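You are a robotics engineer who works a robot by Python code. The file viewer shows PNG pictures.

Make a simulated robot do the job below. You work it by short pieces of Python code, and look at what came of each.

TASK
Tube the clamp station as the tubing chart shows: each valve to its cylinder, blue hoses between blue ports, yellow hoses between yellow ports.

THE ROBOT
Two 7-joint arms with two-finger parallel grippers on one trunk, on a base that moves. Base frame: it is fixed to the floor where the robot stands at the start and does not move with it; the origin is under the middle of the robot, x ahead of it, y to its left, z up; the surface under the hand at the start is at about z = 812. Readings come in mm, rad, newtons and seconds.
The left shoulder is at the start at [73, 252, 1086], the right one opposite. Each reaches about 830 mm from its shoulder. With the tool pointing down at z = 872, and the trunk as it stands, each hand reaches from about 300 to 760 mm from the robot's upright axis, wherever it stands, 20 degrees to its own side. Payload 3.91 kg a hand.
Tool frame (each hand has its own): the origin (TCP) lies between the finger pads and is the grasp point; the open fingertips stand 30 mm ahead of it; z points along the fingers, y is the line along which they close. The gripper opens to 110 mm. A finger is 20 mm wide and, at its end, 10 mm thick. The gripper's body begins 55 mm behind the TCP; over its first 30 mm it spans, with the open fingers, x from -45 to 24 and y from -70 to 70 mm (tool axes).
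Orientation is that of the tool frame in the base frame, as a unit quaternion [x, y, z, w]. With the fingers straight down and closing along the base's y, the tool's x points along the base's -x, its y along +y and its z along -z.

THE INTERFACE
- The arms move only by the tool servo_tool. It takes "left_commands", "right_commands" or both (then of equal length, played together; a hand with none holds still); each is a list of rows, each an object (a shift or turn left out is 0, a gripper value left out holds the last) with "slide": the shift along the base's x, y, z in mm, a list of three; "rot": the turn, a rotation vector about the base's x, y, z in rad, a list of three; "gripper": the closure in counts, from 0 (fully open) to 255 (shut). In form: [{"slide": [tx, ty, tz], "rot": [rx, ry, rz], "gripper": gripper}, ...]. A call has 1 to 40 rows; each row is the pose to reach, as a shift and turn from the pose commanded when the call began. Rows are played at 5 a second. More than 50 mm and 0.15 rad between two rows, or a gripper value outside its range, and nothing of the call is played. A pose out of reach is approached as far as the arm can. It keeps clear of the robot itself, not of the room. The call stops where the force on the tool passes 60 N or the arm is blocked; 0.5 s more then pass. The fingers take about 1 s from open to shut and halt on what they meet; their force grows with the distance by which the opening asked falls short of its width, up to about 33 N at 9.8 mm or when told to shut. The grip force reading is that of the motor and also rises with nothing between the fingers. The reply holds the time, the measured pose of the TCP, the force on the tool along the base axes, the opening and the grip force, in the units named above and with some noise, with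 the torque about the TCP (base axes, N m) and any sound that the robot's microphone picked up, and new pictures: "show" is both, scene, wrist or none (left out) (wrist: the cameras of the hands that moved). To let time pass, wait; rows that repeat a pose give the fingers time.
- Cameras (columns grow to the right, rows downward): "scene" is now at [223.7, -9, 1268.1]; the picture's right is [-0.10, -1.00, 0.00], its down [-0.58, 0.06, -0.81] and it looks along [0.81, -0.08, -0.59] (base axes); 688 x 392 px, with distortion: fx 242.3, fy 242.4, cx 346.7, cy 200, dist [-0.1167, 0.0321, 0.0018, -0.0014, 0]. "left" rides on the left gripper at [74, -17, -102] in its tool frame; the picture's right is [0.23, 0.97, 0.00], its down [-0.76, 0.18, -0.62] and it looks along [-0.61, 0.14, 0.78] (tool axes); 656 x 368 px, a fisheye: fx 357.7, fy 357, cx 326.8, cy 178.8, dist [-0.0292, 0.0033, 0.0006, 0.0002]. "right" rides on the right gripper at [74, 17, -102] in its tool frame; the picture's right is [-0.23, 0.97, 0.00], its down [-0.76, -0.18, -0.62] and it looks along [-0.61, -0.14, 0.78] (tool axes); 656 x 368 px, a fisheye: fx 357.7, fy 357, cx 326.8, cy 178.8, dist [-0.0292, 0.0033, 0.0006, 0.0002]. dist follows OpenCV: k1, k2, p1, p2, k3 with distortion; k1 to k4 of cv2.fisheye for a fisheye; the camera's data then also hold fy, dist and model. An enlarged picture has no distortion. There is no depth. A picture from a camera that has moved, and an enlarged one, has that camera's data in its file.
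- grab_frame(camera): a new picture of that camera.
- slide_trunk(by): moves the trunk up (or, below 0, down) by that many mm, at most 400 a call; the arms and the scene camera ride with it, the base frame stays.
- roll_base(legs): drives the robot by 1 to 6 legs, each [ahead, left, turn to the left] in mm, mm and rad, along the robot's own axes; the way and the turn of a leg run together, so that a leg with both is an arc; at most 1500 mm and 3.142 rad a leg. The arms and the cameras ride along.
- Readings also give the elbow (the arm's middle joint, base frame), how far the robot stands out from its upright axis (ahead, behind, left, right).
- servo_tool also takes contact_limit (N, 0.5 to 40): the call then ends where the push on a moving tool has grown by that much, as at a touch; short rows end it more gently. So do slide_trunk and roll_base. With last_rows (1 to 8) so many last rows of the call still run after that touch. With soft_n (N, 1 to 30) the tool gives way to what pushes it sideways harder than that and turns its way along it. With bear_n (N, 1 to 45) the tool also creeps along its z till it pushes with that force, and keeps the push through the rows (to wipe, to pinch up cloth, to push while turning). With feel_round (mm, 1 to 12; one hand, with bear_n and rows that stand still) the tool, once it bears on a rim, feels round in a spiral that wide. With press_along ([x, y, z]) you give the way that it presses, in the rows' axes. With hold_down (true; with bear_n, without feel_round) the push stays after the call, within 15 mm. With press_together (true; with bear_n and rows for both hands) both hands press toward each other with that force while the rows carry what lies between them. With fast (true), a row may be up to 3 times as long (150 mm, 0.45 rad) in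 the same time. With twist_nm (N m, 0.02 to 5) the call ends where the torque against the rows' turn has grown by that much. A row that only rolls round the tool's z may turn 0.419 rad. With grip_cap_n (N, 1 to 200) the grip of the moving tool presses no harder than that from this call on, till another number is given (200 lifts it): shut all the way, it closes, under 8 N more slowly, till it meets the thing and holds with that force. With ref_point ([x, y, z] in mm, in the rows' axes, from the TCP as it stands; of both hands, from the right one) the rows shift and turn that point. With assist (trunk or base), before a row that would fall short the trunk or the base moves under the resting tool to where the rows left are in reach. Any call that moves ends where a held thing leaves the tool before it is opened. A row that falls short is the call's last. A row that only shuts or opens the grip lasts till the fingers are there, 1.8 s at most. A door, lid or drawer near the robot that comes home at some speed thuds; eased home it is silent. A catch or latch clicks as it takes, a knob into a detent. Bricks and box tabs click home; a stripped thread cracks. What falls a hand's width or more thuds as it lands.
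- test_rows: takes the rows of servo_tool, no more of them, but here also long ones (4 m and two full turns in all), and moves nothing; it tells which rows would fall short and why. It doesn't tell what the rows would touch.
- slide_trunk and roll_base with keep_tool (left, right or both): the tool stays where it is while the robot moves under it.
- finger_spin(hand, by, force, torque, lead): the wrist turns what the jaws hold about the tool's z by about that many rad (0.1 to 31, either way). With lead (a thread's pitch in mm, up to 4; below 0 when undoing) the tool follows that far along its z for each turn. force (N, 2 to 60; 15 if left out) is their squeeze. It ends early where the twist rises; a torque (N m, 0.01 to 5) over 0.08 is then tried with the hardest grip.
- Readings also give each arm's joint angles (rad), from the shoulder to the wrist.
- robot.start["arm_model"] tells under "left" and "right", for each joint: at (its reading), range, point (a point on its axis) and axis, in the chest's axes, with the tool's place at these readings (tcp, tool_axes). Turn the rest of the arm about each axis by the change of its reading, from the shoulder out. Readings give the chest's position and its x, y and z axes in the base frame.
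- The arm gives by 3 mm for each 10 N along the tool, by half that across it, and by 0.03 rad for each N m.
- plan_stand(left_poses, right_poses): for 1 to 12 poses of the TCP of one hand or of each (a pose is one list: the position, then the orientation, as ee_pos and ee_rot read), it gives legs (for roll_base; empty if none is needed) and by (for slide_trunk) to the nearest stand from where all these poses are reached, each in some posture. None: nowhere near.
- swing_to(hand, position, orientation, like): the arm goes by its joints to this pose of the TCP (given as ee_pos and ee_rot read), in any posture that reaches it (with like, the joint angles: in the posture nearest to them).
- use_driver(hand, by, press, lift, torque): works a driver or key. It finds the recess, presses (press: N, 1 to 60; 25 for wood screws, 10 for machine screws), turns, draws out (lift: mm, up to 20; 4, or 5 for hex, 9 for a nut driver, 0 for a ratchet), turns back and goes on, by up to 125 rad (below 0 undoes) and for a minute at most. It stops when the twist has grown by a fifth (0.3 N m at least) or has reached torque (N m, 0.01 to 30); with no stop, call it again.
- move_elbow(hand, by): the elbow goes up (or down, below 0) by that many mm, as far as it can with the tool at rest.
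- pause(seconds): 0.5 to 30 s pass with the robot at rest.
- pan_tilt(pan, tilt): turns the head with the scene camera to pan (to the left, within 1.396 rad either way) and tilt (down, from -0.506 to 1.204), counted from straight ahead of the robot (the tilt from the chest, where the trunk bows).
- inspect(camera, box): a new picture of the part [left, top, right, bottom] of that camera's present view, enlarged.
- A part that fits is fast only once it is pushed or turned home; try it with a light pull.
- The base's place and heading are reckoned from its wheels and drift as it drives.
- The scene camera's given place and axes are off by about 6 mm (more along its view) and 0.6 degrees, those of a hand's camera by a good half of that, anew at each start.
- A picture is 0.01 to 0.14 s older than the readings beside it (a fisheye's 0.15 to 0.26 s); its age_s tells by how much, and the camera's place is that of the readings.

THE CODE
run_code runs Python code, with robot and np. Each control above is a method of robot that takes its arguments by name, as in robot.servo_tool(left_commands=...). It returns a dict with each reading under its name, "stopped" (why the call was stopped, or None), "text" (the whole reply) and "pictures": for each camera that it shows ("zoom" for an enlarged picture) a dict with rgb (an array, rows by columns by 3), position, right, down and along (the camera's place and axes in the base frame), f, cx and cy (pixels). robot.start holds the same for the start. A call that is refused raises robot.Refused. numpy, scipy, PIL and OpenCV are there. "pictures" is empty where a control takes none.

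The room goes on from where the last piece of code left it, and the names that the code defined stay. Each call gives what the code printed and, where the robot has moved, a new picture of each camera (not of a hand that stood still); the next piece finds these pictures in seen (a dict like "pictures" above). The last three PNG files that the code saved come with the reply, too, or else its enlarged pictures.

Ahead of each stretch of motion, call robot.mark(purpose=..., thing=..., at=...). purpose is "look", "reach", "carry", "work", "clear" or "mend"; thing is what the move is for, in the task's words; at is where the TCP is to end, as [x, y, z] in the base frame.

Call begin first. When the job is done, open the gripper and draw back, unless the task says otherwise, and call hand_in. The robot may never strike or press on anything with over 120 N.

Request:
begin()

```text
The code runs in /workdir/runs/start0.
t: 0.0
left_ee_pos: [333.3, 151.3, 1143.4]
left_ee_rot: [0.0, 1.0, -0.001, -0.001]
left_force: [0.0, 0.1, -0.3]
left_moment: [-0.02, 0.03, 0.0]
left_grip_width: 110.3
left_finger_force: 0.1
left_joint angles: [2.609, 0.684, -1.271, 2.094, 2.246, -1.864, 1.576]
left_elbow: [312.3, 441.3, 1227.8]
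right_ee_pos: [390.7, -186.3, 1096.1]
right_ee_rot: [0.0, 1.0, 0.0, 0.0]
right_force: [0.7, -0.2, -0.1]
right_moment: [0.03, -0.01, 0.01]
right_grip_width: 109.9
right_finger_force: 0.1
right_joint angles: [2.281, 0.73, -1.098, 2.063, -1.145, 2.011, -1.682]
right_elbow: [332.6, -451.1, 1144.7]
trunk travel left (down, up): [-350.0, 164.0]
robot x, y, heading: [-1.5, -0.4, 0.005]
stands out: [439.0, 306.0, 511.0, 529.0]
chest position: [56.1, 0.3, 1096.3]
chest axes: [[0.8595, 0.0, -0.5112], [0.0, 1.0, 0.0], [0.5112, 0.0, 0.8595]]
head pan, tilt: [-0.098, 0.628]
at 0 s; pictures: scene, right, left
```

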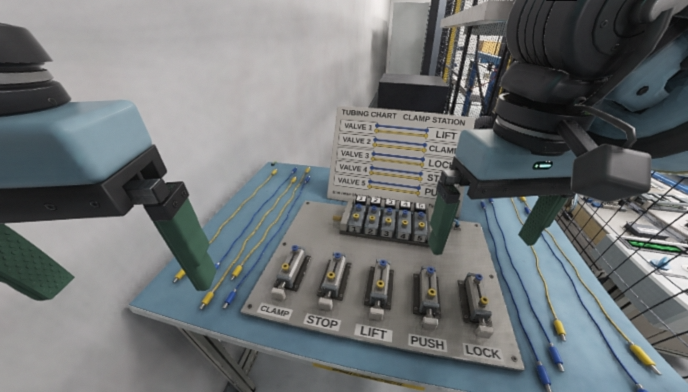

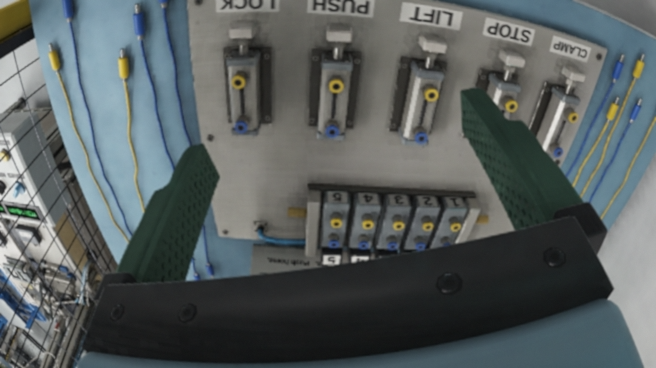

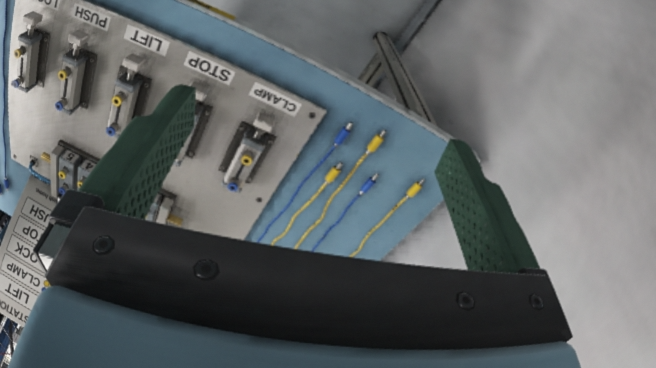

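```python
import numpy as np, cv2, json
from PIL import Image
print({k:(type(v).__name__) for k,v in robot.start.items()})
for k,p in robot.start['pictures'].items():
    print(k,{a:(b if a!='rgb' else b.shape) for a,b in p.items()})
print(robot.start['arm_model'])
r=robot.inspect(camera='scene',box=[320,95,490,210])
r=robot.inspect(camera='scene',box=[240,185,530,380])
r=robot.inspect(camera='scene',box=[130,150,340,330])
print(r['text'])
```

```text
{'stopped': 'NoneType', 'text': 'str', 't': 'float', 'left_ee_pos': 'list', 'left_ee_rot': 'list', 'left_force': 'list', 'left_moment': 'list', 'left_grip_width': 'float', 'left_finger_force': 'float', 'left_joint angles': 'list', 'left_elbow': 'list', 'right_ee_pos': 'list', 'right_ee_rot': 'list', 'right_force': 'list', 'right_moment': 'list', 'right_grip_width': 'float', 'right_finger_force': 'float', 'right_joint angles': 'list', 'right_elbow': 'list', 'trunk travel left (down, up)': 'list', 'robot x, y, heading': 'list', 'stands out': 'list', 'chest position': 'list', 'chest axes': 'list', 'head pan, tilt': 'list', 'pictures': 'dict', 'arm_model': 'dict'}
scene {'position': array([ 223.7,   -9. , 1268.1]), 'right': array([-0.0972, -0.9953,  0.    ]), 'down': array([-0.585 ,  0.0571, -0.809 ]), 'along': array([ 0.8052, -0.0786, -0.5878]), 'f': 242.3, 'cx': 346.7, 'cy': 200.0, 'fy': 242.4, 'dist': array([-0.1167,  0.0321,  0.0018, -0.0014,  0.    ]), 'model': 'radial', 'age_s': 0.042, 'rgb': (392, 688, 3)}
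right {'position': array([ 315.8, -167.8, 1199.3]), 'right': array([ 2.261e-01,  9.741e-01, -8.000e-04]), 'down': array([ 0.7612, -0.1761,  0.6242]), 'along': array([ 0.6079, -0.1417, -0.7813]), 'f': 357.7, 'cx': 326.8, 'cy': 178.8, 'fy': 357.0, 'dist': array([-0.0292,  0.0033,  0.0006,  0.0002]), 'model': 'fisheye', 'age_s': 0.19, 'rgb': (368, 656, 3)}
left {'position': array([ 259.7,  132.5, 1244. ]), 'right': array([-0.2291,  0.9734, -0.0015]), 'down': array([0.7605, 0.1799, 0.6238]), 'along': array([ 0.6075,  0.1418, -0.7816]), 'f': 357.7, 'cx': 326.8, 'cy': 178.8, 'fy': 357.0, 'dist': array([-0.0292,  0.0033,  0.0006,  0.0002]), 'model': 'fisheye', 'age_s': 0.219, 'rgb': (368, 656, 3)}
{'left': {'at': [2.60962, 0.68365, -1.27025, 2.09387, 2.24589, -1.86349, 1.57656], 'range': [[-1.15192, 2.96706], [-0.40143, 2.56563], [-2.56563, 2.56563], [0.03491, 2.51327], [-2.86234, 2.86234], [-2.00713, 2.00713], [-3.00197, 3.00197]], 'point': [[20.0, 182.0, 0.0], [20.0, 252.0, 0.0], [59.3, 315.1, 66.7], [152.4, 440.0, 242.5], [148.4, 351.3, 294.1], [116.6, 151.3, 345.7], [144.7, 151.2, 298.4]], 'axis': [[0.0, -1.0, 0.0], [-0.8618, 0.0, 0.5072], [-0.3932, -0.6317, -0.6681], [0.918, -0.2295, -0.3233], [0.1523, 0.957, -0.2468], [-0.8595, 0.005, -0.511], [-0.511, 0.0015, 0.8596]], 'slides': [False, False, False, False, False, False, False], 'tcp': [213.7, 151.0, 182.4], 'tool_axes': [[-0.8596, -0.0008, -0.511], [0.0001, 1.0, -0.0017], [0.511, -0.0015, -0.8596]]}, 'right': {'at': [2.28132, 0.73025, -1.09868, 2.06211, -1.14529, 2.00992, -1.6818], 'range': [[-1.15192, 2.96706], [-0.40143, 2.56563], [-2.56563, 2.56563], [0.03491, 2.51327], [-2.86234, 2.86234], [-2.00713, 2.00713], [-3.00197, 3.00197]], 'point': [[20.0, -182.0, 0.0], [20.0, -252.0, 0.0], [76.4, -318.6, 48.5], [212.6, -454.1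, 183.7], [216.8, -373.9, 247.8], [189.4, -185.9, 334.8], [217.5, -186.0, 287.5]], 'axis': [[0.0, -1.0, 0.0], [0.6523, 0.0, -0.758], [0.5647, -0.667, 0.486], [-0.8108, -0.3389, 0.4772], [-0.131, 0.8997, 0.4163], [-0.8542, 0.1107, -0.508], [0.5111, -0.0004, -0.8595]], 'slides': [False, False, False, False, False, False, False], 'tcp': [286.5, -186.0, 171.5], 'tool_axes': [[-0.8595, -0.0001, -0.5111], [0.0001, 1.0, -0.0004], [0.5111, -0.0004, -0.8595]]}}
1.97 times; it has an f, cx and cy of its own
at 0 s; pictures: 002_zoom.png, 003_zoom.png, 004_zoom.png
```

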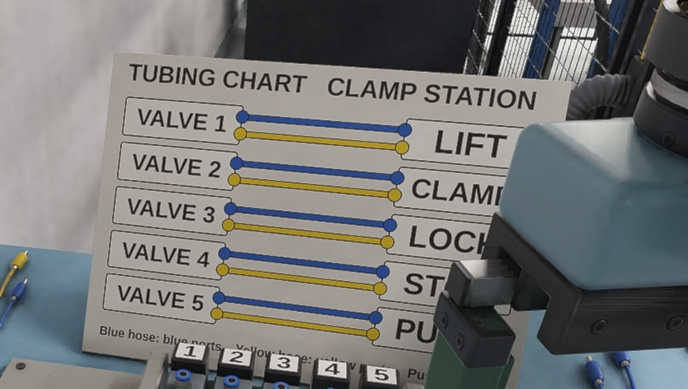

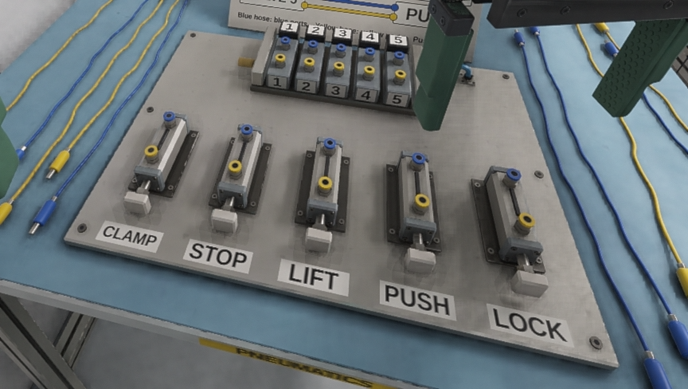

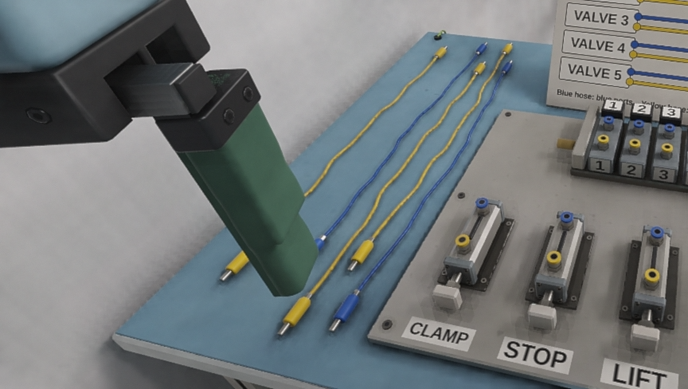

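```python
r=robot.inspect(camera='scene',box=[325,180,440,245])
r=robot.inspect(camera='scene',box=[460,180,688,392])
r=robot.inspect(camera='right',box=[220,160,480,290])
print(r['pictures']['zoom'].keys())
```

```text
dict_keys(['position', 'right', 'down', 'along', 'f', 'cx', 'cy', 'age_s', 'rgb'])
at 0 s; pictures: 005_zoom.png, 006_zoom.png, 007_zoom.png
```

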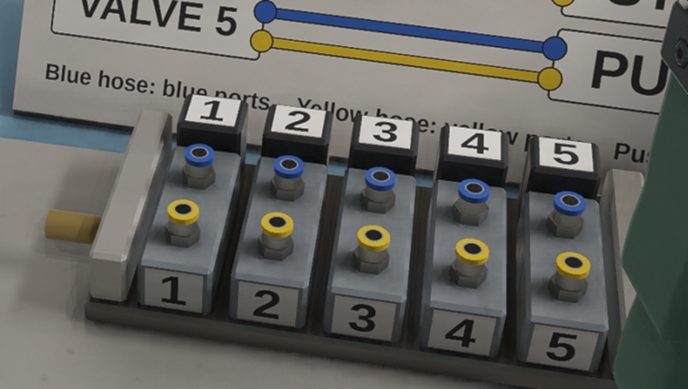

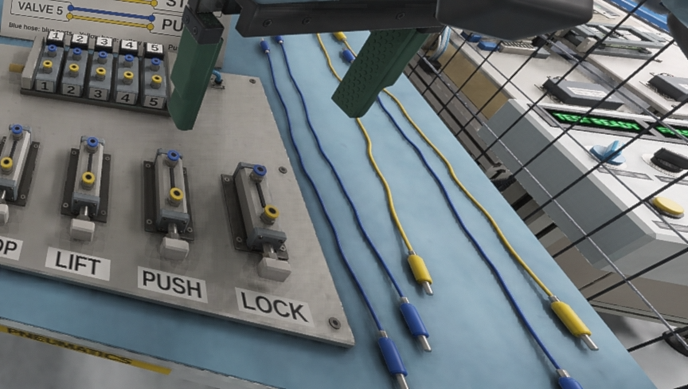

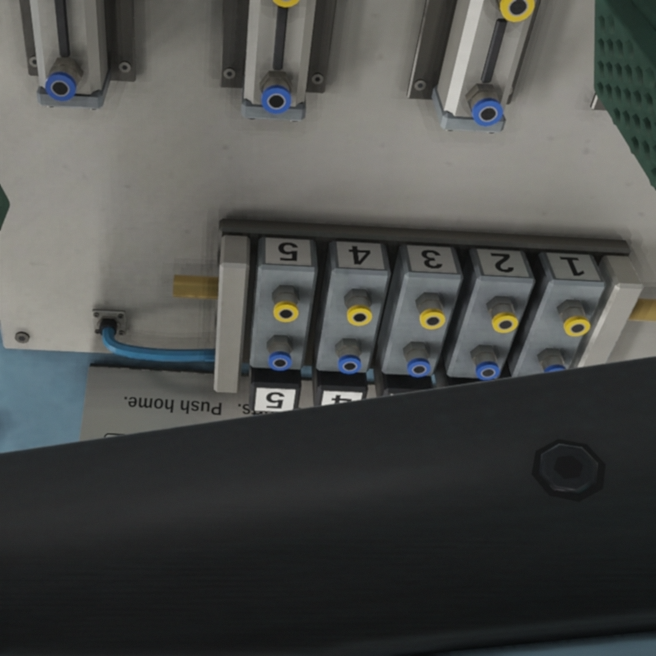

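```python
r=robot.inspect(camera='left',box=[300,105,440,215])
r=robot.inspect(camera='right',box=[30,0,190,100])
r=robot.inspect(camera='left',box=[0,160,130,330])
```

```text
at 0 s; pictures: 008_zoom.png, 009_zoom.png, 010_zoom.png
```

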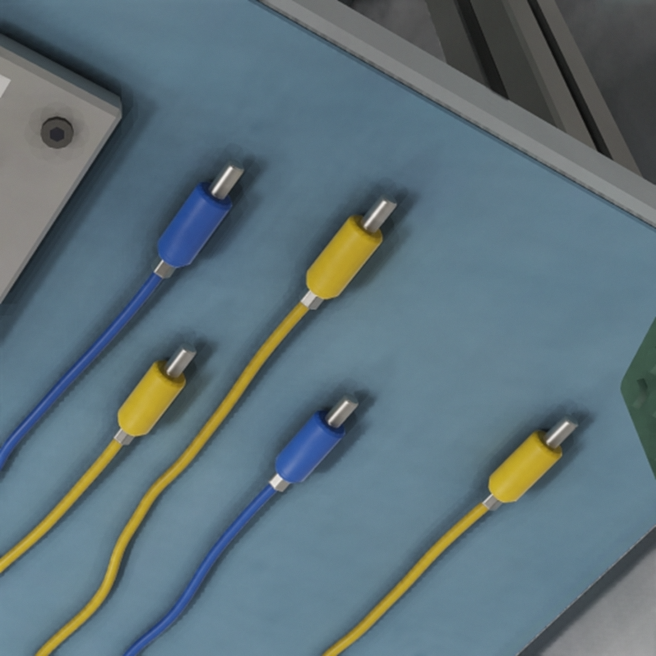

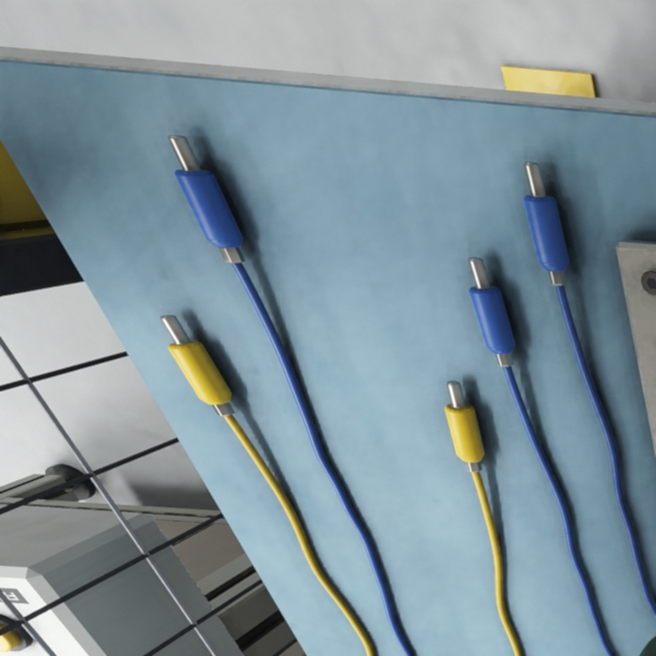

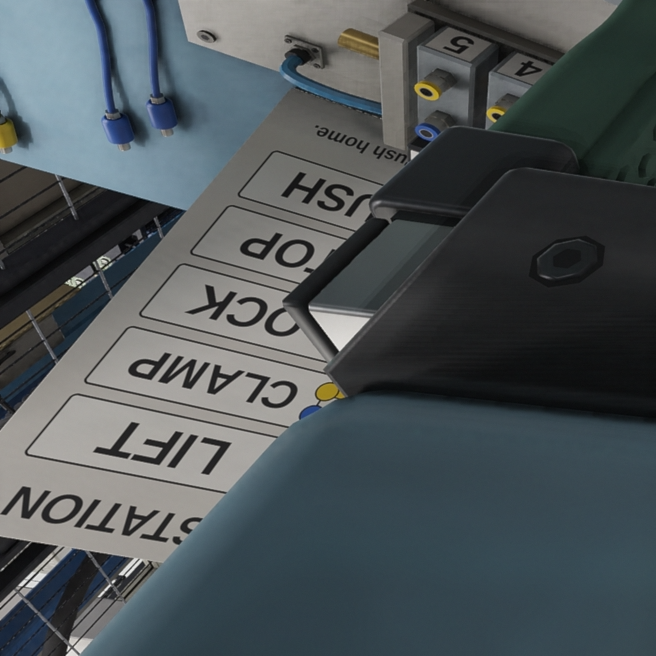

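```python
from scipy.spatial.transform import Rotation as Rot
from scipy.optimize import least_squares
np.set_printoptions(precision=2,suppress=True,linewidth=160)
def camR(p):
    M=np.array([p['right'],p['down'],p['along']],float).T
    U,_,Vt=np.linalg.svd(M); return U@Vt
def KK(p): return np.array([[p['f'],0,p['cx']],[0,p.get('fy',p['f']),p['cy']],[0,0,1.]])
def rayc(p,u,v):
    m=p.get('model')
    if m=='fisheye':
        x=(u-p['cx'])/p['f']; y=(v-p['cy'])/p['fy']; td=np.hypot(x,y); t=td; k=p['dist']
        for _ in range(20): t=td/(1+k[0]*t**2+k[1]*t**4+k[2]*t**6+k[3]*t**8)
        d=np.array([x/td*np.sin(t),y/td*np.sin(t),np.cos(t)]) if td>1e-9 else np.array([0,0,1.])
    elif m=='radial':
        q=cv2.undistortPointsIter(np.array([[[u,v]]],float),KK(p),np.array(p['dist'],float),None,None,(3,100,1e-10))[0,0]; d=np.array([q[0],q[1],1.])
    else: d=np.array([(u-p['cx'])/p['f'],(v-p['cy'])/p['f'],1.])
    return d/np.linalg.norm(d)
def ray(p,u,v): return np.array(p['position'],float),camR(p)@rayc(p,u,v)
def proj(p,P):
    P=np.atleast_2d(np.array(P,float)); c=(P-p['position'])@camR(p); m=p.get('model')
    if m=='fisheye':
        r=np.hypot(c[:,0],c[:,1]); t=np.arctan2(r,c[:,2]); k=p['dist']; td=t*(1+k[0]*t**2+k[1]*t**4+k[2]*t**6+k[3]*t**8)
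        o=np.c_[p['cx']+p['f']*td*c[:,0]/r,p['cy']+p['fy']*td*c[:,1]/r]
    elif m=='radial':
        o=cv2.projectPoints(c,np.zeros(3),np.zeros(3),KK(p),np.array(p['dist'],float))[0][:,0]
    else: o=np.c_[p['cx']+p['f']*c[:,0]/c[:,2],p['cy']+p['f']*c[:,1]/c[:,2]]
    return o[0] if len(o)==1 else o
def hit(p,u,v,z):
    o,d=ray(p,u,v); return o+d*(z-o[2])/d[2]
def trir(rs):
    A=np.zeros((3,3));b=np.zeros(3)
    for o,d in rs:
        M=np.eye(3)-np.outer(d,d);A+=M;b+=M@o
    P=np.linalg.solve(A,b)
    return P,[float(np.linalg.norm(np.cross(P-o,d))) for o,d in rs]
def tri(obs): return trir([ray(*o) for o in obs])
def zoom(cam,box):
    return robot.inspect(camera=cam,box=[int(round(b)) for b in box])['pictures']['zoom']
def save(img,name): Image.fromarray(np.ascontiguousarray(img)).save(name)
def cmask(rgb,col):
    h=cv2.cvtColor(rgb,cv2.COLOR_RGB2HSV)
    if col=='y': return ((h[...,0]>17)&(h[...,0]<36)&(h[...,1]>120)&(h[...,2]>70)).astype(np.uint8)
    return ((h[...,0]>104)&(h[...,0]<125)&(h[...,1]>130)&(h[...,2]>50)).astype(np.uint8)
S0=robot.start['pictures']
Z={}
Z['s_valve']=zoom('scene',[325,180,440,245])
Z['s_c12']=zoom('scene',[255,235,370,310])
Z['s_c345']=zoom('scene',[360,245,510,330])
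Z['r_valve']=zoom('right',[310,170,480,270])
Z['r_c345']=zoom('right',[215,40,455,160])
Z['r_c12']=zoom('right',[480,70,600,170])
Z['l_c345']=zoom('left',[5,30,150,150])
Z['l_c1']=zoom('left',[200,110,300,210])
for k in ['s_c12','s_c345','r_c345']: save(Z[k]['rgb'],k+'.png')
```

```text
at 0 s; pictures: s_c12.png, s_c345.png, r_c345.png
```

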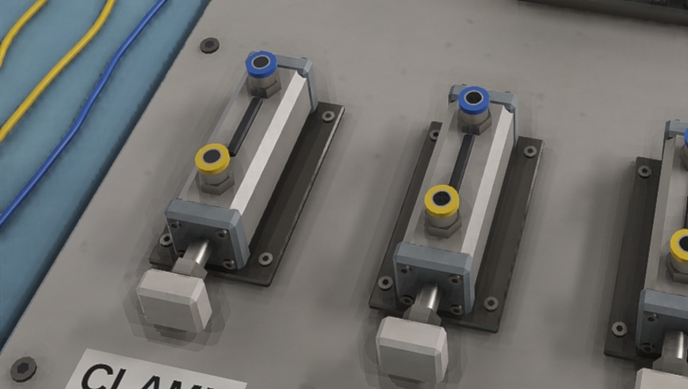

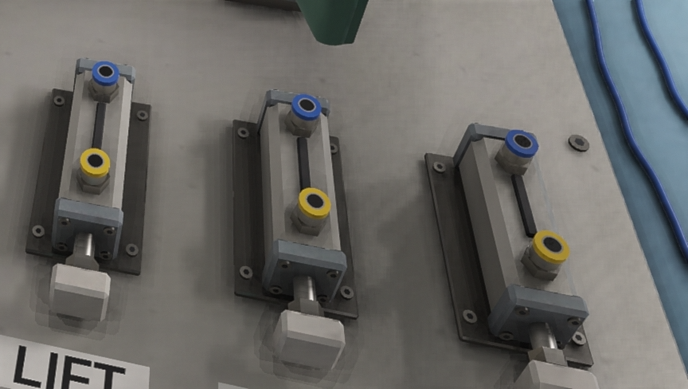

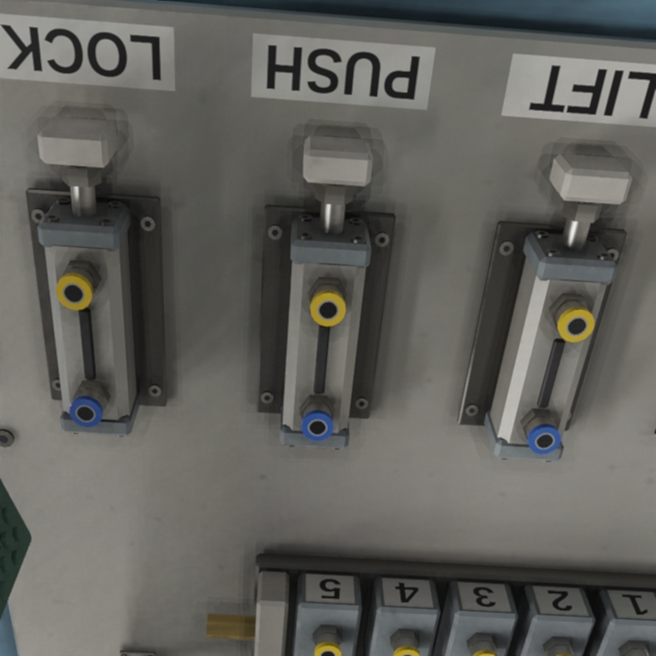

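```python
def rings(rgb,minA=30):
    out=[]
    for col in 'yb':
        m=cmask(rgb,col)
        cs,hi=cv2.findContours(m,cv2.RETR_CCOMP,cv2.CHAIN_APPROX_NONE)
        if hi is None: continue
        for c,h in zip(cs,hi[0]):
            if h[3]>=0 and len(c)>=8 and cv2.contourArea(c)>minA:
                (x,y),(a,b),an=cv2.fitEllipse(c)
                if min(a,b)/max(a,b)<0.35: continue
                if abs(cv2.contourArea(c)/(np.pi*a*b/4)-1)>0.12: continue
                (X,Y),(A,B),_=cv2.fitEllipse(cs[h[3]])
                out.append((col,x,y,max(a,b),min(a,b),max(A,B)))
    return out
for k,p in Z.items():
    print(k,round(p['f']))
    for r in sorted(rings(p['rgb']),key=lambda r:(r[0],r[1])):
        print('  ',r[0],np.array(r[1:]),hit(p,r[1],r[2],865))
for k in ['r_valve','l_c345','l_c1']: save(Z[k]['rgb'],k+'.png')
```

```text
s_valve 1418
   b [198.95 152.06  19.97  13.71  29.1 ] [746.98 -93.42 865.  ]
   b [288.62 163.76  20.7   13.77  29.75] [ 734.06 -133.58  865.  ]
   b [380.3  175.49  21.3   14.6   29.52] [ 721.31 -173.79  865.  ]
   b [473.99 187.78  21.87  13.77  31.13] [ 708.35 -213.93  865.  ]
   b [569.83 200.06  22.3   13.97  31.6 ] [ 695.59 -254.14  865.  ]
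   y [182.7  208.55  20.19  13.24  30.78] [706.55 -80.52 865.  ]
   y [277.   221.5   20.45  13.49  31.52] [ 693.66 -120.69  865.  ]
   y [373.3  234.72  20.97  13.83  31.96] [ 680.8  -160.76  865.  ]
   y [471.96 248.16  21.76  13.79  33.18] [ 667.99 -200.9   865.  ]
   y [573.09 262.    22.1   13.7   34.38] [ 655.14 -241.06  865.  ]
s_c12 1193
   b [260.5   61.5   21.34  16.21  29.54] [607.65  70.99 865.  ]
   b [473.3   97.29  21.55  17.13  29.41] [577.33 -23.41 865.  ]
   y [211.21 155.92  22.34  17.18  34.91] [556.32  87.36 865.  ]
   y [441.13 198.03  22.06  18.84  34.6 ] [526.1   -7.04 865.  ]
s_c345 988
   b [105.35  70.9   18.92  15.44  25.46] [ 547.09 -117.86  865.  ]
   b [306.47 104.59  20.89  15.18  28.71] [ 516.85 -212.33  865.  ]
   y [ 94.77 160.31  19.7   16.41  30.23] [ 495.84 -101.37  865.  ]
   y [314.71 200.66  22.16  16.3   34.44] [ 465.56 -195.84  865.  ]
   y [551.97 244.17  25.06  15.98  38.7 ] [ 435.3 -290.3  865. ]
r_valve 1261
   b [ 86.33 404.29  24.24  16.96  33.9 ] [ 696.38 -245.89  865.  ]
   b [193.62 409.29  24.02  16.73  34.15] [ 709.   -204.65  865.  ]
   b [300.18 414.42  24.47  17.22  34.08] [ 721.74 -163.41  865.  ]
   b [406.04 419.32  24.33  16.45  35.7 ] [ 734.36 -122.12  865.  ]
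   b [406.15  21.8   31.18  25.25  45.05] [ 543.9  -110.87  865.  ]
   y [ 95.56 328.66  24.17  17.12  37.65] [ 655.1  -233.29  865.  ]
   y [208.84 334.35  24.03  17.08  37.36] [ 667.79 -192.06  865.  ]
   y [321.24 339.76  24.47  16.93  37.68] [ 680.35 -150.82  865.  ]
   y [432.87 345.4   24.42  16.64  38.77] [ 693.07 -109.56  865.  ]
   y [543.67 350.84  25.12  16.2   39.59] [705.7  -68.28 865.  ]
r_c345 882
   b [ 84.8  413.06  23.05  19.36  31.37] [ 484.5  -304.64  865.  ]
   b [317.04 427.24  21.88  19.04  30.22] [ 514.23 -207.89  865.  ]
   b [544.51 440.66  22.97  18.51  30.99] [ 543.78 -110.94  865.  ]
   y [ 73.15 293.06  24.23  20.42  37.73] [ 432.33 -288.63  865.  ]
   y [327.66 309.6   22.72  21.15  35.85] [ 461.85 -191.91  865.  ]
   y [576.53 325.91  24.17  19.68  37.53] [491.47 -95.03 865.  ]
r_c12 1146
   b [359.79 481.01  32.17  19.87  47.34] [603.11  83.03 865.  ]
   y [144.96 318.13  32.81  23.01  52.52] [521.09   1.96 865.  ]
   y [453.99 338.28  35.11  20.99  56.5 ] [550.72  99.   865.  ]
l_c345 709
   y [347.15 330.28  22.81  14.07  35.76] [ 461.45 -195.41  865.  ]
   y [551.98 420.56  19.12  12.99  29.95] [ 490.8  -100.25  865.  ]
l_c1 2172
   b [232.02 507.75  40.41  29.56  61.17] [601.36  74.77 865.  ]
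   y [322.14 341.87  41.44  31.9   66.22] [549.77  90.59 865.  ]
at 0 s; pictures: r_valve.png, l_c345.png, l_c1.png
```

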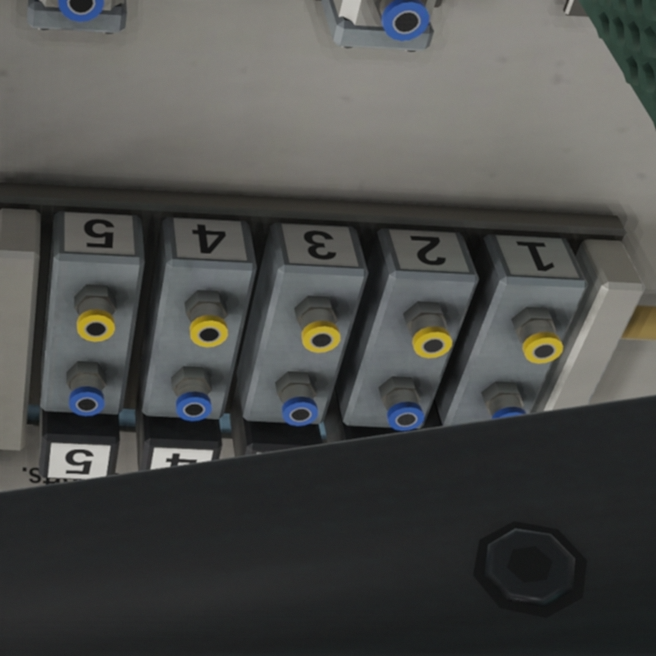

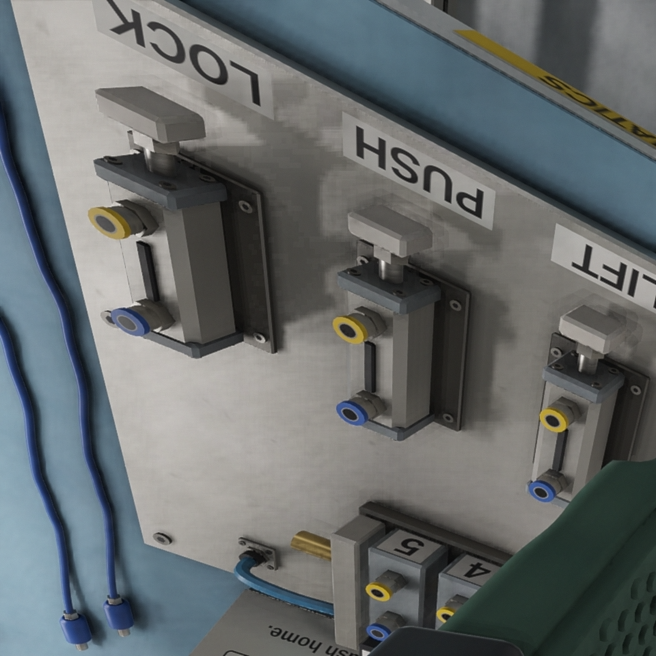

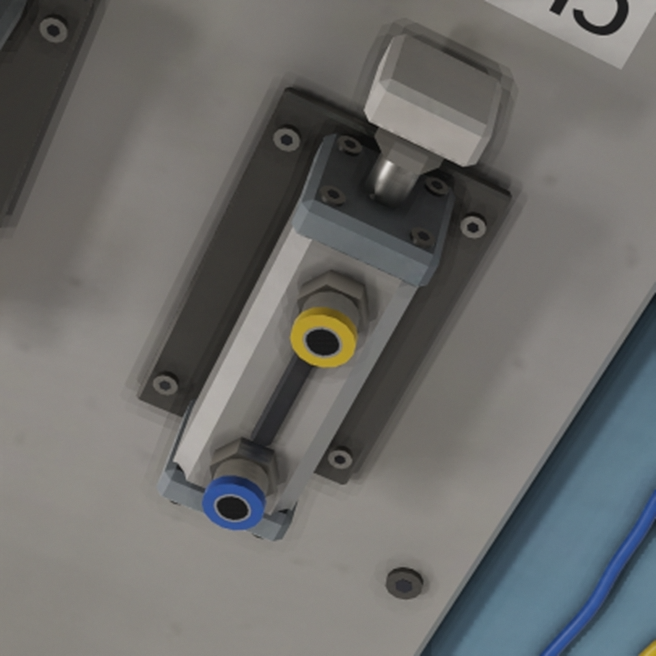

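```python
# port ids: ('V',i,col) i=0..4 valves 1..5 ; ('C',i,col) i=0..4 CLAMP STOP LIFT PUSH LOCK
def layout(th):
    x0,y0,yaw,zv,zc,pv,pc,vy,vb,cy,cb,ov=th
    a=np.array([np.cos(yaw),np.sin(yaw),0]); b=np.array([-np.sin(yaw),np.cos(yaw),0]); o=np.array([x0,y0,0]); D={}
    for i in range(5):
        D['V',i,'y']=o+a*vy+b*(ov+(2-i)*pv)+[0,0,zv]; D['V',i,'b']=o+a*vb+b*(ov+(2-i)*pv)+[0,0,zv]
        D['C',i,'y']=o+a*0+b*((2-i)*pc)+[0,0,zc]; D['C',i,'b']=o+a*cb+b*((2-i)*pc)+[0,0,zc]
    return D
th0=np.array([493,-99,-0.3,865,865,42,100,195,237,0,54,0.])
L=layout(th0)
OBS=[]
for k,p in Z.items():
    for r in rings(p['rgb']):
        P=hit(p,r[1],r[2],865)
        key=min([q for q in L if q[2]==r[0]],key=lambda q:np.linalg.norm(L[q]-P))
        OBS.append((k[0],p,r[1],r[2],key,r[5]))
for key in L:
    ob=[o for o in OBS if o[4]==key]
    if len({o[0] for o in ob})>1:
        P,e=tri([(o[1],o[2],o[3]) for o in ob]); print(key,[o[0] for o in ob],P,np.round(e,1))
def corr(p,c):
    q=dict(p); R=camR(p); R2=R@Rot.from_rotvec(c[3:]).as_matrix()
    q['position']=np.array(p['position'])+R@c[:3]; return q,R2
```

```text
('V', 0, 'y') ['s', 'r'] [675.67 -75.95 890.76] [0. 0.]
('C', 0, 'y') ['s', 'r', 'l'] [544.04  88.77 875.74] [5.  1.8 3.5]
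('C', 0, 'b') ['s', 'r', 'l'] [594.54  73.21 875.49] [5.1 1.9 3.5]
('V', 1, 'y') ['s', 'r'] [ 665.09 -113.87  889.65] [0.1 0.1]
('V', 1, 'b') ['s', 'r'] [ 701.77 -125.66  890.77] [0.2 0.2]
('C', 1, 'y') ['s', 'r'] [510.35  -7.35 884.35] [1. 1.]
('V', 2, 'y') ['s', 'r'] [ 654.64 -152.02  888.32] [0.2 0.2]
('V', 2, 'b') ['s', 'r'] [ 691.2  -163.74  889.77] [0.3 0.3]
('C', 2, 'y') ['s', 'r', 'l'] [487.89 -97.4  872.91] [2.8 0.9 2.1]
('C', 2, 'b') ['s', 'r', 'r'] [ 533.24 -113.54  881.16] [0.7 0.3 0.4]
('V', 3, 'y') ['s', 'r'] [ 644.12 -190.47  887.06] [0.3 0.3]
('V', 3, 'b') ['s', 'r'] [ 680.51 -202.03  888.68] [0.4 0.4]
('C', 3, 'y') ['s', 'r', 'l'] [ 459.81 -191.71  870.95] [2.1 0.6 1.5]
('C', 3, 'b') ['s', 'r'] [ 507.67 -206.35  876.89] [0.4 0.4]
('V', 4, 'y') ['s', 'r'] [ 633.44 -229.21  885.8 ] [0.4 0.4]
('V', 4, 'b') ['s', 'r'] [ 669.8  -240.54  887.68] [0.5 0.5]
('C', 4, 'y') ['s', 'r'] [ 430.71 -285.69  872.08] [0.9 0.9]
at 0 s; pictures: none, as the robot has not moved
```

```python
Z['s_Lfar']=zoom('scene',[255,155,325,200])
Z['s_Lnear']=zoom('scene',[160,250,270,320])
Z['s_Rfar']=zoom('scene',[470,185,570,235])
Z['s_Rnear']=zoom('scene',[520,305,670,392])
Z['l_near']=zoom('left',[300,105,440,215])
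Z['r_near']=zoom('right',[30,0,190,100])
for k in ['s_Lfar','s_Rfar','s_Rnear']: save(Z[k]['rgb'],k+'.png')
s=S0['scene']
for n,uv in dict(tabNL=(129,308),tabFL=(270,161),plNL=(240,313),plNR=(523,370),plFL=(305,202),plFR=(482,224),chBL=(326,199),edgeR=(570,232),edgeR2=(688,383),edgeN=(400,378)).items(): print(n,hit(s,*uv,812))
```

```text
tabNL [509.87 422.85 812.  ]
tabFL [1156.83  222.76  812.  ]
plNL [486.56 179.91 812.  ]
plNR [ 327.1  -323.65  812.  ]
plFL [850.67  62.82 812.  ]
plFR [ 692.3 -451.8  812. ]
chBL [860.44  -4.15 812.  ]
edgeR [ 627.73 -708.84  812.  ]
edgeR2 [ 292.95 -576.35  812.  ]
edgeN [ 345.4  -109.31  812.  ]
at 0 s; pictures: s_Lfar.png, s_Rfar.png, s_Rnear.png
```

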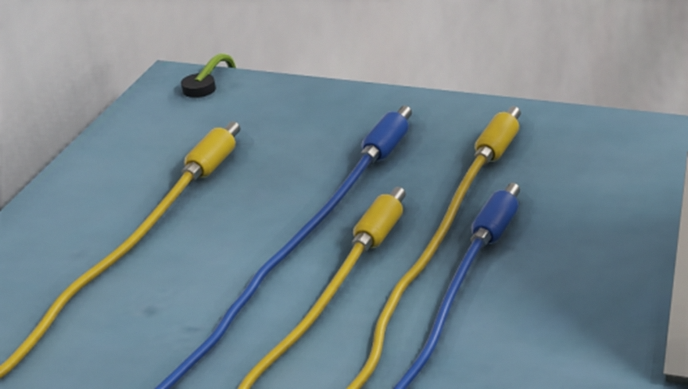

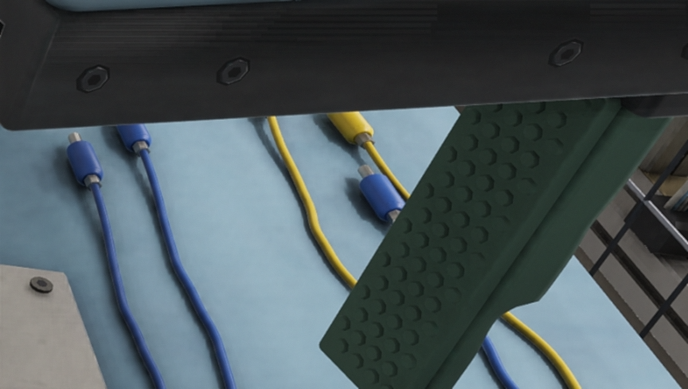

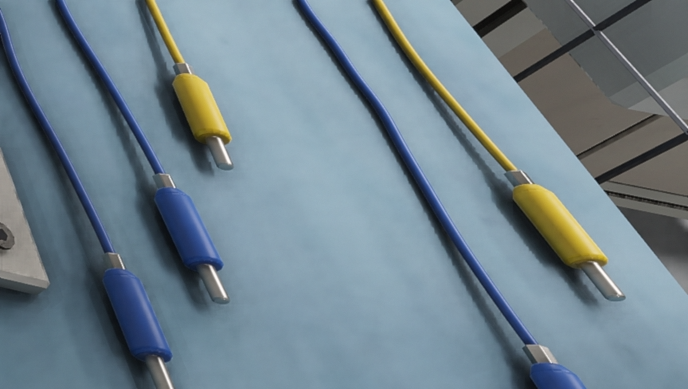

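```python
def sleeves(p,z=820,minA=300):
    out=[]
    for col in 'yb':
        m=cmask(p['rgb'],col)
        k=max(3,int(7.5*p['f']/np.linalg.norm(hit(p,p['cx'],p['cy'],z)-p['position'])))|1
        m=cv2.morphologyEx(m,cv2.MORPH_OPEN,cv2.getStructuringElement(cv2.MORPH_ELLIPSE,(k,k)))
        n,lab,st,ce=cv2.connectedComponentsWithStats(m)
        for i in range(1,n):
            if st[i,4]<minA: continue
            out.append((col,ce[i],st[i,4],hit(p,*ce[i],z)))
    return out
for k in ['s_Lfar','s_Lnear','l_near','s_Rfar','s_Rnear','r_near']:
    print(k,Z[k]['f'])
    for s_ in sleeves(Z[k]): print('  ',s_)
p=Z['l_near']
for a in [(236,167),(222,196),(172,262),(161,274)]: print(hit(p,*a,820))
print(np.linalg.norm(hit(p,178,212,820)-hit(p,213,234,820)))
p=Z['r_near']
for a in [(532,163),(539,199),(554,268),(559,286)]: print(hit(p,*a,820))
print(np.linalg.norm(hit(p,530,235,820)-hit(p,563,230,820)))
# BA
def fixcam(p,c,Rm):
    # c: mount error in the camera's own (unzoomed) axes; Rm: rotation of that camera
    return np.array(p['position'])+Rm@c[:3], Rm@Rot.from_rotvec(c[3:]).as_matrix()@Rm.T@camR(p)
RM={k[0]:camR(S0[k]) for k in S0}
def res(x):
    L=layout(x[:12]); C={'s':x[12:18],'l':x[18:24],'r':x[24:30]}; r=[]
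    for cam,p,u,v,key,dia in OBS:
        o,R=fixcam(p,C[cam],RM[cam]); c=R.T@(L[key]-o)
        r+=list((c[:2]/c[2]-[(u-p['cx'])/p['f'],(v-p['cy'])/p['f']])/0.0004)
    for cam,sc in (('s',1),('l',.55),('r',.55)):
        r+=list(C[cam][:3]/(3.5*sc))+list(C[cam][3:]/(0.006*sc))
    return np.array(r)
sol=least_squares(res,np.r_[th0,np.zeros(18)],x_scale='jac')
print(sol.x[:12]);print(sol.x[12:].reshape(3,6)*[1,1,1,1000,1000,1000]); print(np.sqrt(np.mean(sol.fun**2)))
print(np.sqrt(np.diag(np.linalg.inv(sol.jac.T@sol.jac)))[:12])
```

```text
s_Lfar 2045.8
   ('y', array([499.72, 132.46]), np.int32(850), array([1047.18,   60.27,  820.  ]))
   ('y', array([212.92, 148.85]), np.int32(1117), array([1044.47,  186.58,  820.  ]))
   ('y', array([381.08, 216.68]), np.int32(1165), array([978.52, 107.61, 820.  ]))
s_Lnear 1189.2
   ('y', array([478.32, 108.51]), np.int32(1526), array([587.59, 207.65, 820.  ]))
   ('y', array([165.94, 137.54]), np.int32(1471), array([585.07, 341.08, 820.  ]))
   ('y', array([314.29, 257.4 ]), np.int32(2273), array([519.28, 253.54, 820.  ]))
   ('b', array([438.81, 248.77]), np.int32(2080), array([518.29, 204.59, 820.  ]))
l_near 1599.5
   ('y', array([340.29, 259.94]), np.int32(2939), array([511.64, 261.64, 820.  ]))
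   ('y', array([147.26, 401.92]), np.int32(2314), array([580.62, 216.12, 820.  ]))
   ('y', array([520.94, 469.48]), np.int32(2370), array([579.67, 349.77, 820.  ]))
   ('b', array([188.67, 230.73]), np.int32(2606), array([512.21, 212.53, 820.  ]))
   ('b', array([309.27, 445.09]), np.int32(1298), array([586.09, 274.81, 820.  ]))
s_Rfar 1409.7
   ('y', array([348.74, 124.  ]), np.int32(593), array([ 788.05, -661.75,  820.  ]))
   ('b', array([130.83, 133.94]), np.int32(338), array([ 790.87, -537.93,  820.  ]))
   ('b', array([ 80.15, 159.52]), np.int32(638), array([ 771.77, -497.69,  820.  ]))
   ('b', array([377.64, 194.61]), np.int32(939), array([ 728.84, -631.91,  820.  ]))
s_Rnear 940.6
   ('y', array([197.27, 106.07]), np.int32(1706), array([ 381.36, -438.49,  820.  ]))
   ('y', array([552.39, 223.66]), np.int32(2593), array([ 325.08, -543.64,  820.  ]))
   ('b', array([181.3 , 227.44]), np.int32(2026), array([ 338.68, -390.5 ,  820.  ]))
   ('b', array([131.51, 315.53]), np.int32(2445), array([ 313.65, -346.1 ,  820.  ]))
   ('b', array([548.94, 377.48]), np.int32(765), array([ 281.57, -484.3 ,  820.  ]))
r_near 726.2
   ('y', array([577.71,  84.13]), np.int32(480), array([ 270.25, -311.66,  820.  ]))
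   ('y', array([  5.77, 166.4 ]), np.int32(381), array([ 239.57, -560.53,  820.  ]))
   ('y', array([204.54, 373.44]), np.int32(1498), array([ 326.32, -548.97,  820.  ]))
   ('y', array([468.05, 434.6 ]), np.int32(1077), array([ 381.7 , -441.63,  820.  ]))
   ('b', array([214.82, 208.22]), np.int32(2029), array([ 271.59, -487.11,  820.  ]))
   ('b', array([550.9 , 232.48]), np.int32(1604), array([ 312.46, -350.18,  820.  ]))
   ('b', array([496.91, 319.78]), np.int32(1350), array([ 337.77, -394.52,  820.  ]))
[487.18 220.69 820.  ]
[497.86 219.27 820.  ]
[524.55 210.35 820.  ]
[529.72 208.08 820.  ]
13.590397755326695
[ 288.63 -344.02  820.  ]
[ 300.41 -348.31  820.  ]
[ 324.92 -356.47  820.  ]
[ 331.85 -358.25  820.  ]
15.321034080968845
[   486.3     -97.37     -0.3     878.77    874.39     41.02     97.72    185.43    226.49 -25917.2      52.81      0.  ]
[[ 1.24 -0.77 -6.88 -3.73 -9.62 -5.99]
 [-0.87  0.63 -0.43  0.21 -2.8  -0.79]
 [ 1.26 -0.64  2.23  0.73 -2.78  1.43]]
0.3833693687631523
Traceback (most recent call last):
  File "code8", line 37, in <module>
    print(np.sqrt(np.diag(np.linalg.inv(sol.jac.T@sol.jac)))[:12])
                          ~~~~~~~~~~~~~^^^^^^^^^^^^^^^^^^^
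numpy.linalg.LinAlgError: Singular matrix
at 0 s; pictures: none, as the robot has not moved
```

```python
ST=dict(o=np.array([486.3,-97.4,0]),yaw=-0.30)
def W(a,b,z):
    c,s=np.cos(ST['yaw']),np.sin(ST['yaw']); return ST['o']+np.array([a*c-b*s,a*s+b*c,z])
def S(P):
    c,s=np.cos(ST['yaw']),np.sin(ST['yaw']); d=np.array(P,float)-ST['o']; return np.array([d[0]*c+d[1]*s,-d[0]*s+d[1]*c,d[2]])
UP=np.array([0,0,1.])
def hdir(ang): return np.array([np.cos(ang),np.sin(ang),0])
def Rpick(ang,phi,case='A'):
    # stem points along world heading ang; tool z is phi below it
    s=hdir(ang); z=s*np.cos(phi)-UP*np.sin(phi); x=s*np.sin(phi)+UP*np.cos(phi)
    if case=='B': x=-x
    return np.c_[x,np.cross(z,x),z]
def Rins(ang,phi,case='A'):
    # stem points down; the tool points along heading ang, phi off the vertical
    h=hdir(ang); z=h*np.sin(phi)-UP*np.cos(phi); x=-h*np.cos(phi)-UP*np.sin(phi)
    if case=='B': x=-x
    return np.c_[x,np.cross(z,x),z]
def pose(P,R,d=20): return list(map(float,np.r_[P-R[:,2]*d,Rot.from_matrix(R).as_quat()]))
ph=np.radians(40); yw=ST['yaw']
print(robot.plan_stand(left_poses=[pose(W(489,316,819),Rpick(yw,ph))])['text'])
print(robot.plan_stand(left_poses=[pose(W(409,340,819),Rpick(yw,ph))])['text'])
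print(robot.plan_stand(right_poses=[pose(W(392,-298,819),Rpick(yw,ph))])['text'])
print(robot.plan_stand(left_poses=[pose(W(489,316,819),Rpick(yw,ph)),pose(W(449,435,819),Rpick(yw,ph)),pose(W(185,0,891),Rins(yw,ph))],right_poses=[pose(W(490,-350,819),Rpick(yw,ph)),pose(W(460,-450,819),Rpick(yw,ph)),pose(W(185,-40,891),Rins(yw,ph))])['text'])
r=robot.plan_stand(left_poses=[pose(W(-80,350,819),Rpick(yw+np.pi,ph)),pose(W(0,0,891),Rins(yw,ph))],right_poses=[pose(W(-90,-436,819),Rpick(yw+np.pi,ph)),pose(W(0,-98,891),Rins(yw,ph))]);print(r)
z1=zoom('scene',[540,110,680,220]); z2=zoom('scene',[0,90,240,320]); z3=zoom('scene',[130,290,420,392])
```

```text
legs: [[300.0, 0.0, 0.0], [0.0, 0.0, -0.262]]
by: 0.0
legs: [[300.0, 75.0, 0.0]]
by: 0.0
legs: [[75.0, -75.0, 0.0]]
by: 0.0
legs: [[300.0, -75.0, 0.0], [0.0, 0.0, -0.262]]
by: 0.0
{'stopped': None, 'text': 'legs: [[0.0, 0.0, -0.262]]\nby: -100.0', 'legs': [[0.0, 0.0, -0.262]], 'by': -100.0, 'pictures': {}}
at 0 s; pictures: scene, 030_zoom.png, 031_zoom.png, 032_zoom.png
```

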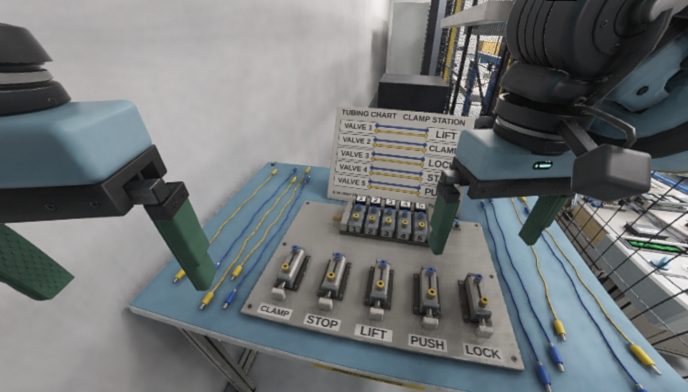

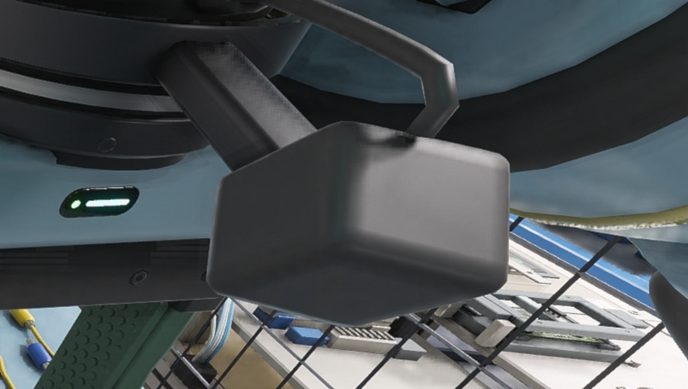

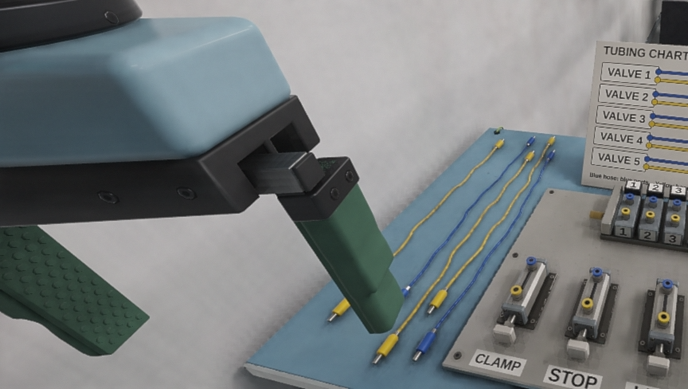

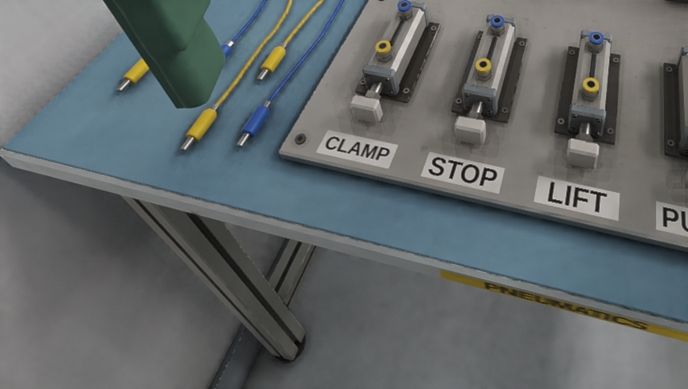

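```python
print(z1['f'],proj(z1,S0['right']['position']),np.linalg.norm(S0['right']['position']-z1['position']))
robot.mark(purpose='look',thing='room between base and table',at=robot.start['right_ee_pos'])
r=robot.pan_tilt(pan=-0.1,tilt=1.2); print(r['text']); SD=r['pictures']['scene']; print({k:v for k,v in SD.items() if k!='rgb'})
```

```text
761.7 [325.86 276.71] 196.0441021811164
t: 1.1
left_ee_pos: [333.2, 151.3, 1143.4]
left_ee_rot: [0.0, 1.0, -0.001, -0.001]
left_force: [0.5, -0.9, 0.5]
left_moment: [0.0, 0.0, 0.04]
left_grip_width: 110.3
left_finger_force: 0.1
left_joint angles: [2.609, 0.684, -1.271, 2.094, 2.246, -1.864, 1.576]
left_elbow: [312.3, 441.3, 1227.8]
right_ee_pos: [390.7, -186.3, 1096.1]
right_ee_rot: [0.0, 1.0, 0.0, 0.0]
right_force: [0.1, 0.4, 0.3]
right_moment: [0.0, -0.01, -0.02]
right_grip_width: 109.9
right_finger_force: 0.1
right_joint angles: [2.281, 0.73, -1.098, 2.063, -1.145, 2.011, -1.682]
right_elbow: [332.6, -451.1, 1144.7]
trunk travel left (down, up): [-350.0, 164.0]
robot x, y, heading: [-1.5, -0.4, 0.005]
stands out: [439.0, 306.0, 511.0, 529.0]
chest position: [56.1, 0.3, 1096.3]
chest axes: [[0.8595, 0.0, -0.5112], [0.0, 1.0, 0.0], [0.5112, 0.0, 0.8595]]
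head pan, tilt: [-0.098, 0.716]
cut short: leg 1
{'position': array([ 220.2,   -8.6, 1260.2]), 'right': array([-0.1, -1. ,  0. ]), 'down': array([-0.65,  0.06, -0.75]), 'along': array([ 0.75, -0.07, -0.66]), 'f': 242.3, 'cx': 346.7, 'cy': 200.0, 'fy': 242.4, 'dist': array([-0.12,  0.03,  0.  , -0.  ,  0.  ]), 'model': 'radial', 'age_s': 0.031}
at 1 s; pictures: scene
```

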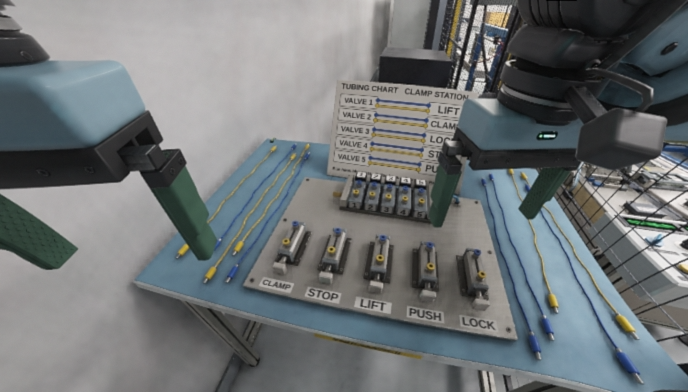

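```python
AM=robot.start['arm_model']
def fk(h,q,pts=False):
    m=AM[h]; R=np.eye(3); t=np.zeros(3); P=[];A=[]
    for i in range(7):
        p=np.array(m['point'][i]); a=np.array(m['axis'][i]); a=a/np.linalg.norm(a)
        P.append(R@p+t); A.append(R@a)
        Ri=Rot.from_rotvec(a*(q[i]-m['at'][i])).as_matrix()
        t=R@(p-Ri@p)+t; R=R@Ri
    T=R@np.array(m['tcp'])+t; RR=R@np.array(m['tool_axes']).T
    return (T,RR,np.array(P),np.array(A)) if pts else (T,RR)
CH=(np.array(r['chest position']),np.array(r['chest axes']).T)
for h in ('left','right'):
    T,RR,P,A=fk(h,r[h+'_joint angles'],True); print(CH[1]@T+CH[0],Rot.from_matrix(CH[1]@RR).as_quat()); print(P@CH[1].T+CH[0])
def ik(h,Pw,Rw,q0,ch,w0=0.02,margin=0.03):
    Pc=ch[1].T@(Pw-ch[0]); Rc=ch[1].T@Rw; rg=np.array(AM[h]['range']); lo,hi=rg[:,0]+margin,rg[:,1]-margin
    q0=np.clip(q0,lo+1e-6,hi-1e-6)
    def f(q):
        T,RR=fk(h,q); return np.r_[(T-Pc)/10,Rot.from_matrix(RR@Rc.T).as_rotvec()*20,(q-q0)*w0]
    def J(q):
        T,RR,P,A=fk(h,q,True); return np.r_[np.cross(A,T-P).T/10,A.T*20,np.eye(7)*w0]
    s=least_squares(f,q0,jac=J,bounds=(lo,hi),max_nfev=60)
    return s.x,np.linalg.norm(s.fun[:3])*10,np.linalg.norm(s.fun[3:6])/20
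def chest_at(a,b,dyaw=0,dz=0,pitch=0.5366,cx=57.6):
    y=ST['yaw']+dyaw; Rz=Rot.from_euler('z',y).as_matrix()
    return (W(a,b,0)+Rz@[cx,0,1096.3+dz],Rz@Rot.from_euler('y',pitch).as_matrix())
rng=np.random.default_rng(0)
def iks(h,Pw,Rw,ch,n=12):
    rg=np.array(AM[h]['range']); out=[]
    for i in range(n):
        q,e,er=ik(h,Pw,Rw,rng.uniform(rg[:,0],rg[:,1]),ch,w0=0.005)
        if e<1 and er<0.01: out.append(q)
    return out
ph=np.radians(35)
for ra in (-493,-440,-400,-360,-320,-280):
    row=[]
    for (a,b) in ((409,340),(489,316),(449,435)):
        R_=Rpick(yw,ph); row.append(len(iks('left',W(a,b,819)-R_@[-7,0,25],R_,chest_at(ra,0),8)))
    print(ra,row)
z1=zoom('right',[130,120,250,240]); z2=zoom('left',[420,125,530,235]); z3=zoom('scene',[150,180,240,270])
```

```text
[ 333.1   151.53 1143.49] [-0.  1. -0. -0.]
[[  73.29  182.3  1086.08]
 [  73.29  252.3  1086.08]
 [ 141.17  315.43 1123.26]
 [ 311.1   440.39 1226.63]
 [ 334.13  351.68 1272.96]
 [ 333.34  151.66 1333.48]
 [ 333.25  151.61 1278.46]]
[ 389.74 -185.78 1097.23] [-0.  1. -0. -0.]
[[  73.29 -181.7  1086.08]
 [  73.29 -251.7  1086.08]
 [ 146.58 -318.28 1098.91]
 [ 332.8  -453.74 1145.45]
 [ 369.07 -373.5  1198.42]
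 [ 389.75 -185.49 1287.22]
 [ 389.73 -185.64 1232.2 ]]
-493 [0, 0, 0]
-440 [4, 0, 0]
-400 [7, 0, 0]
-360 [7, 6, 6]
-320 [8, 6, 7]
-280 [5, 6, 6]
at 1 s; pictures: 036_zoom.png, 037_zoom.png, 038_zoom.png
```

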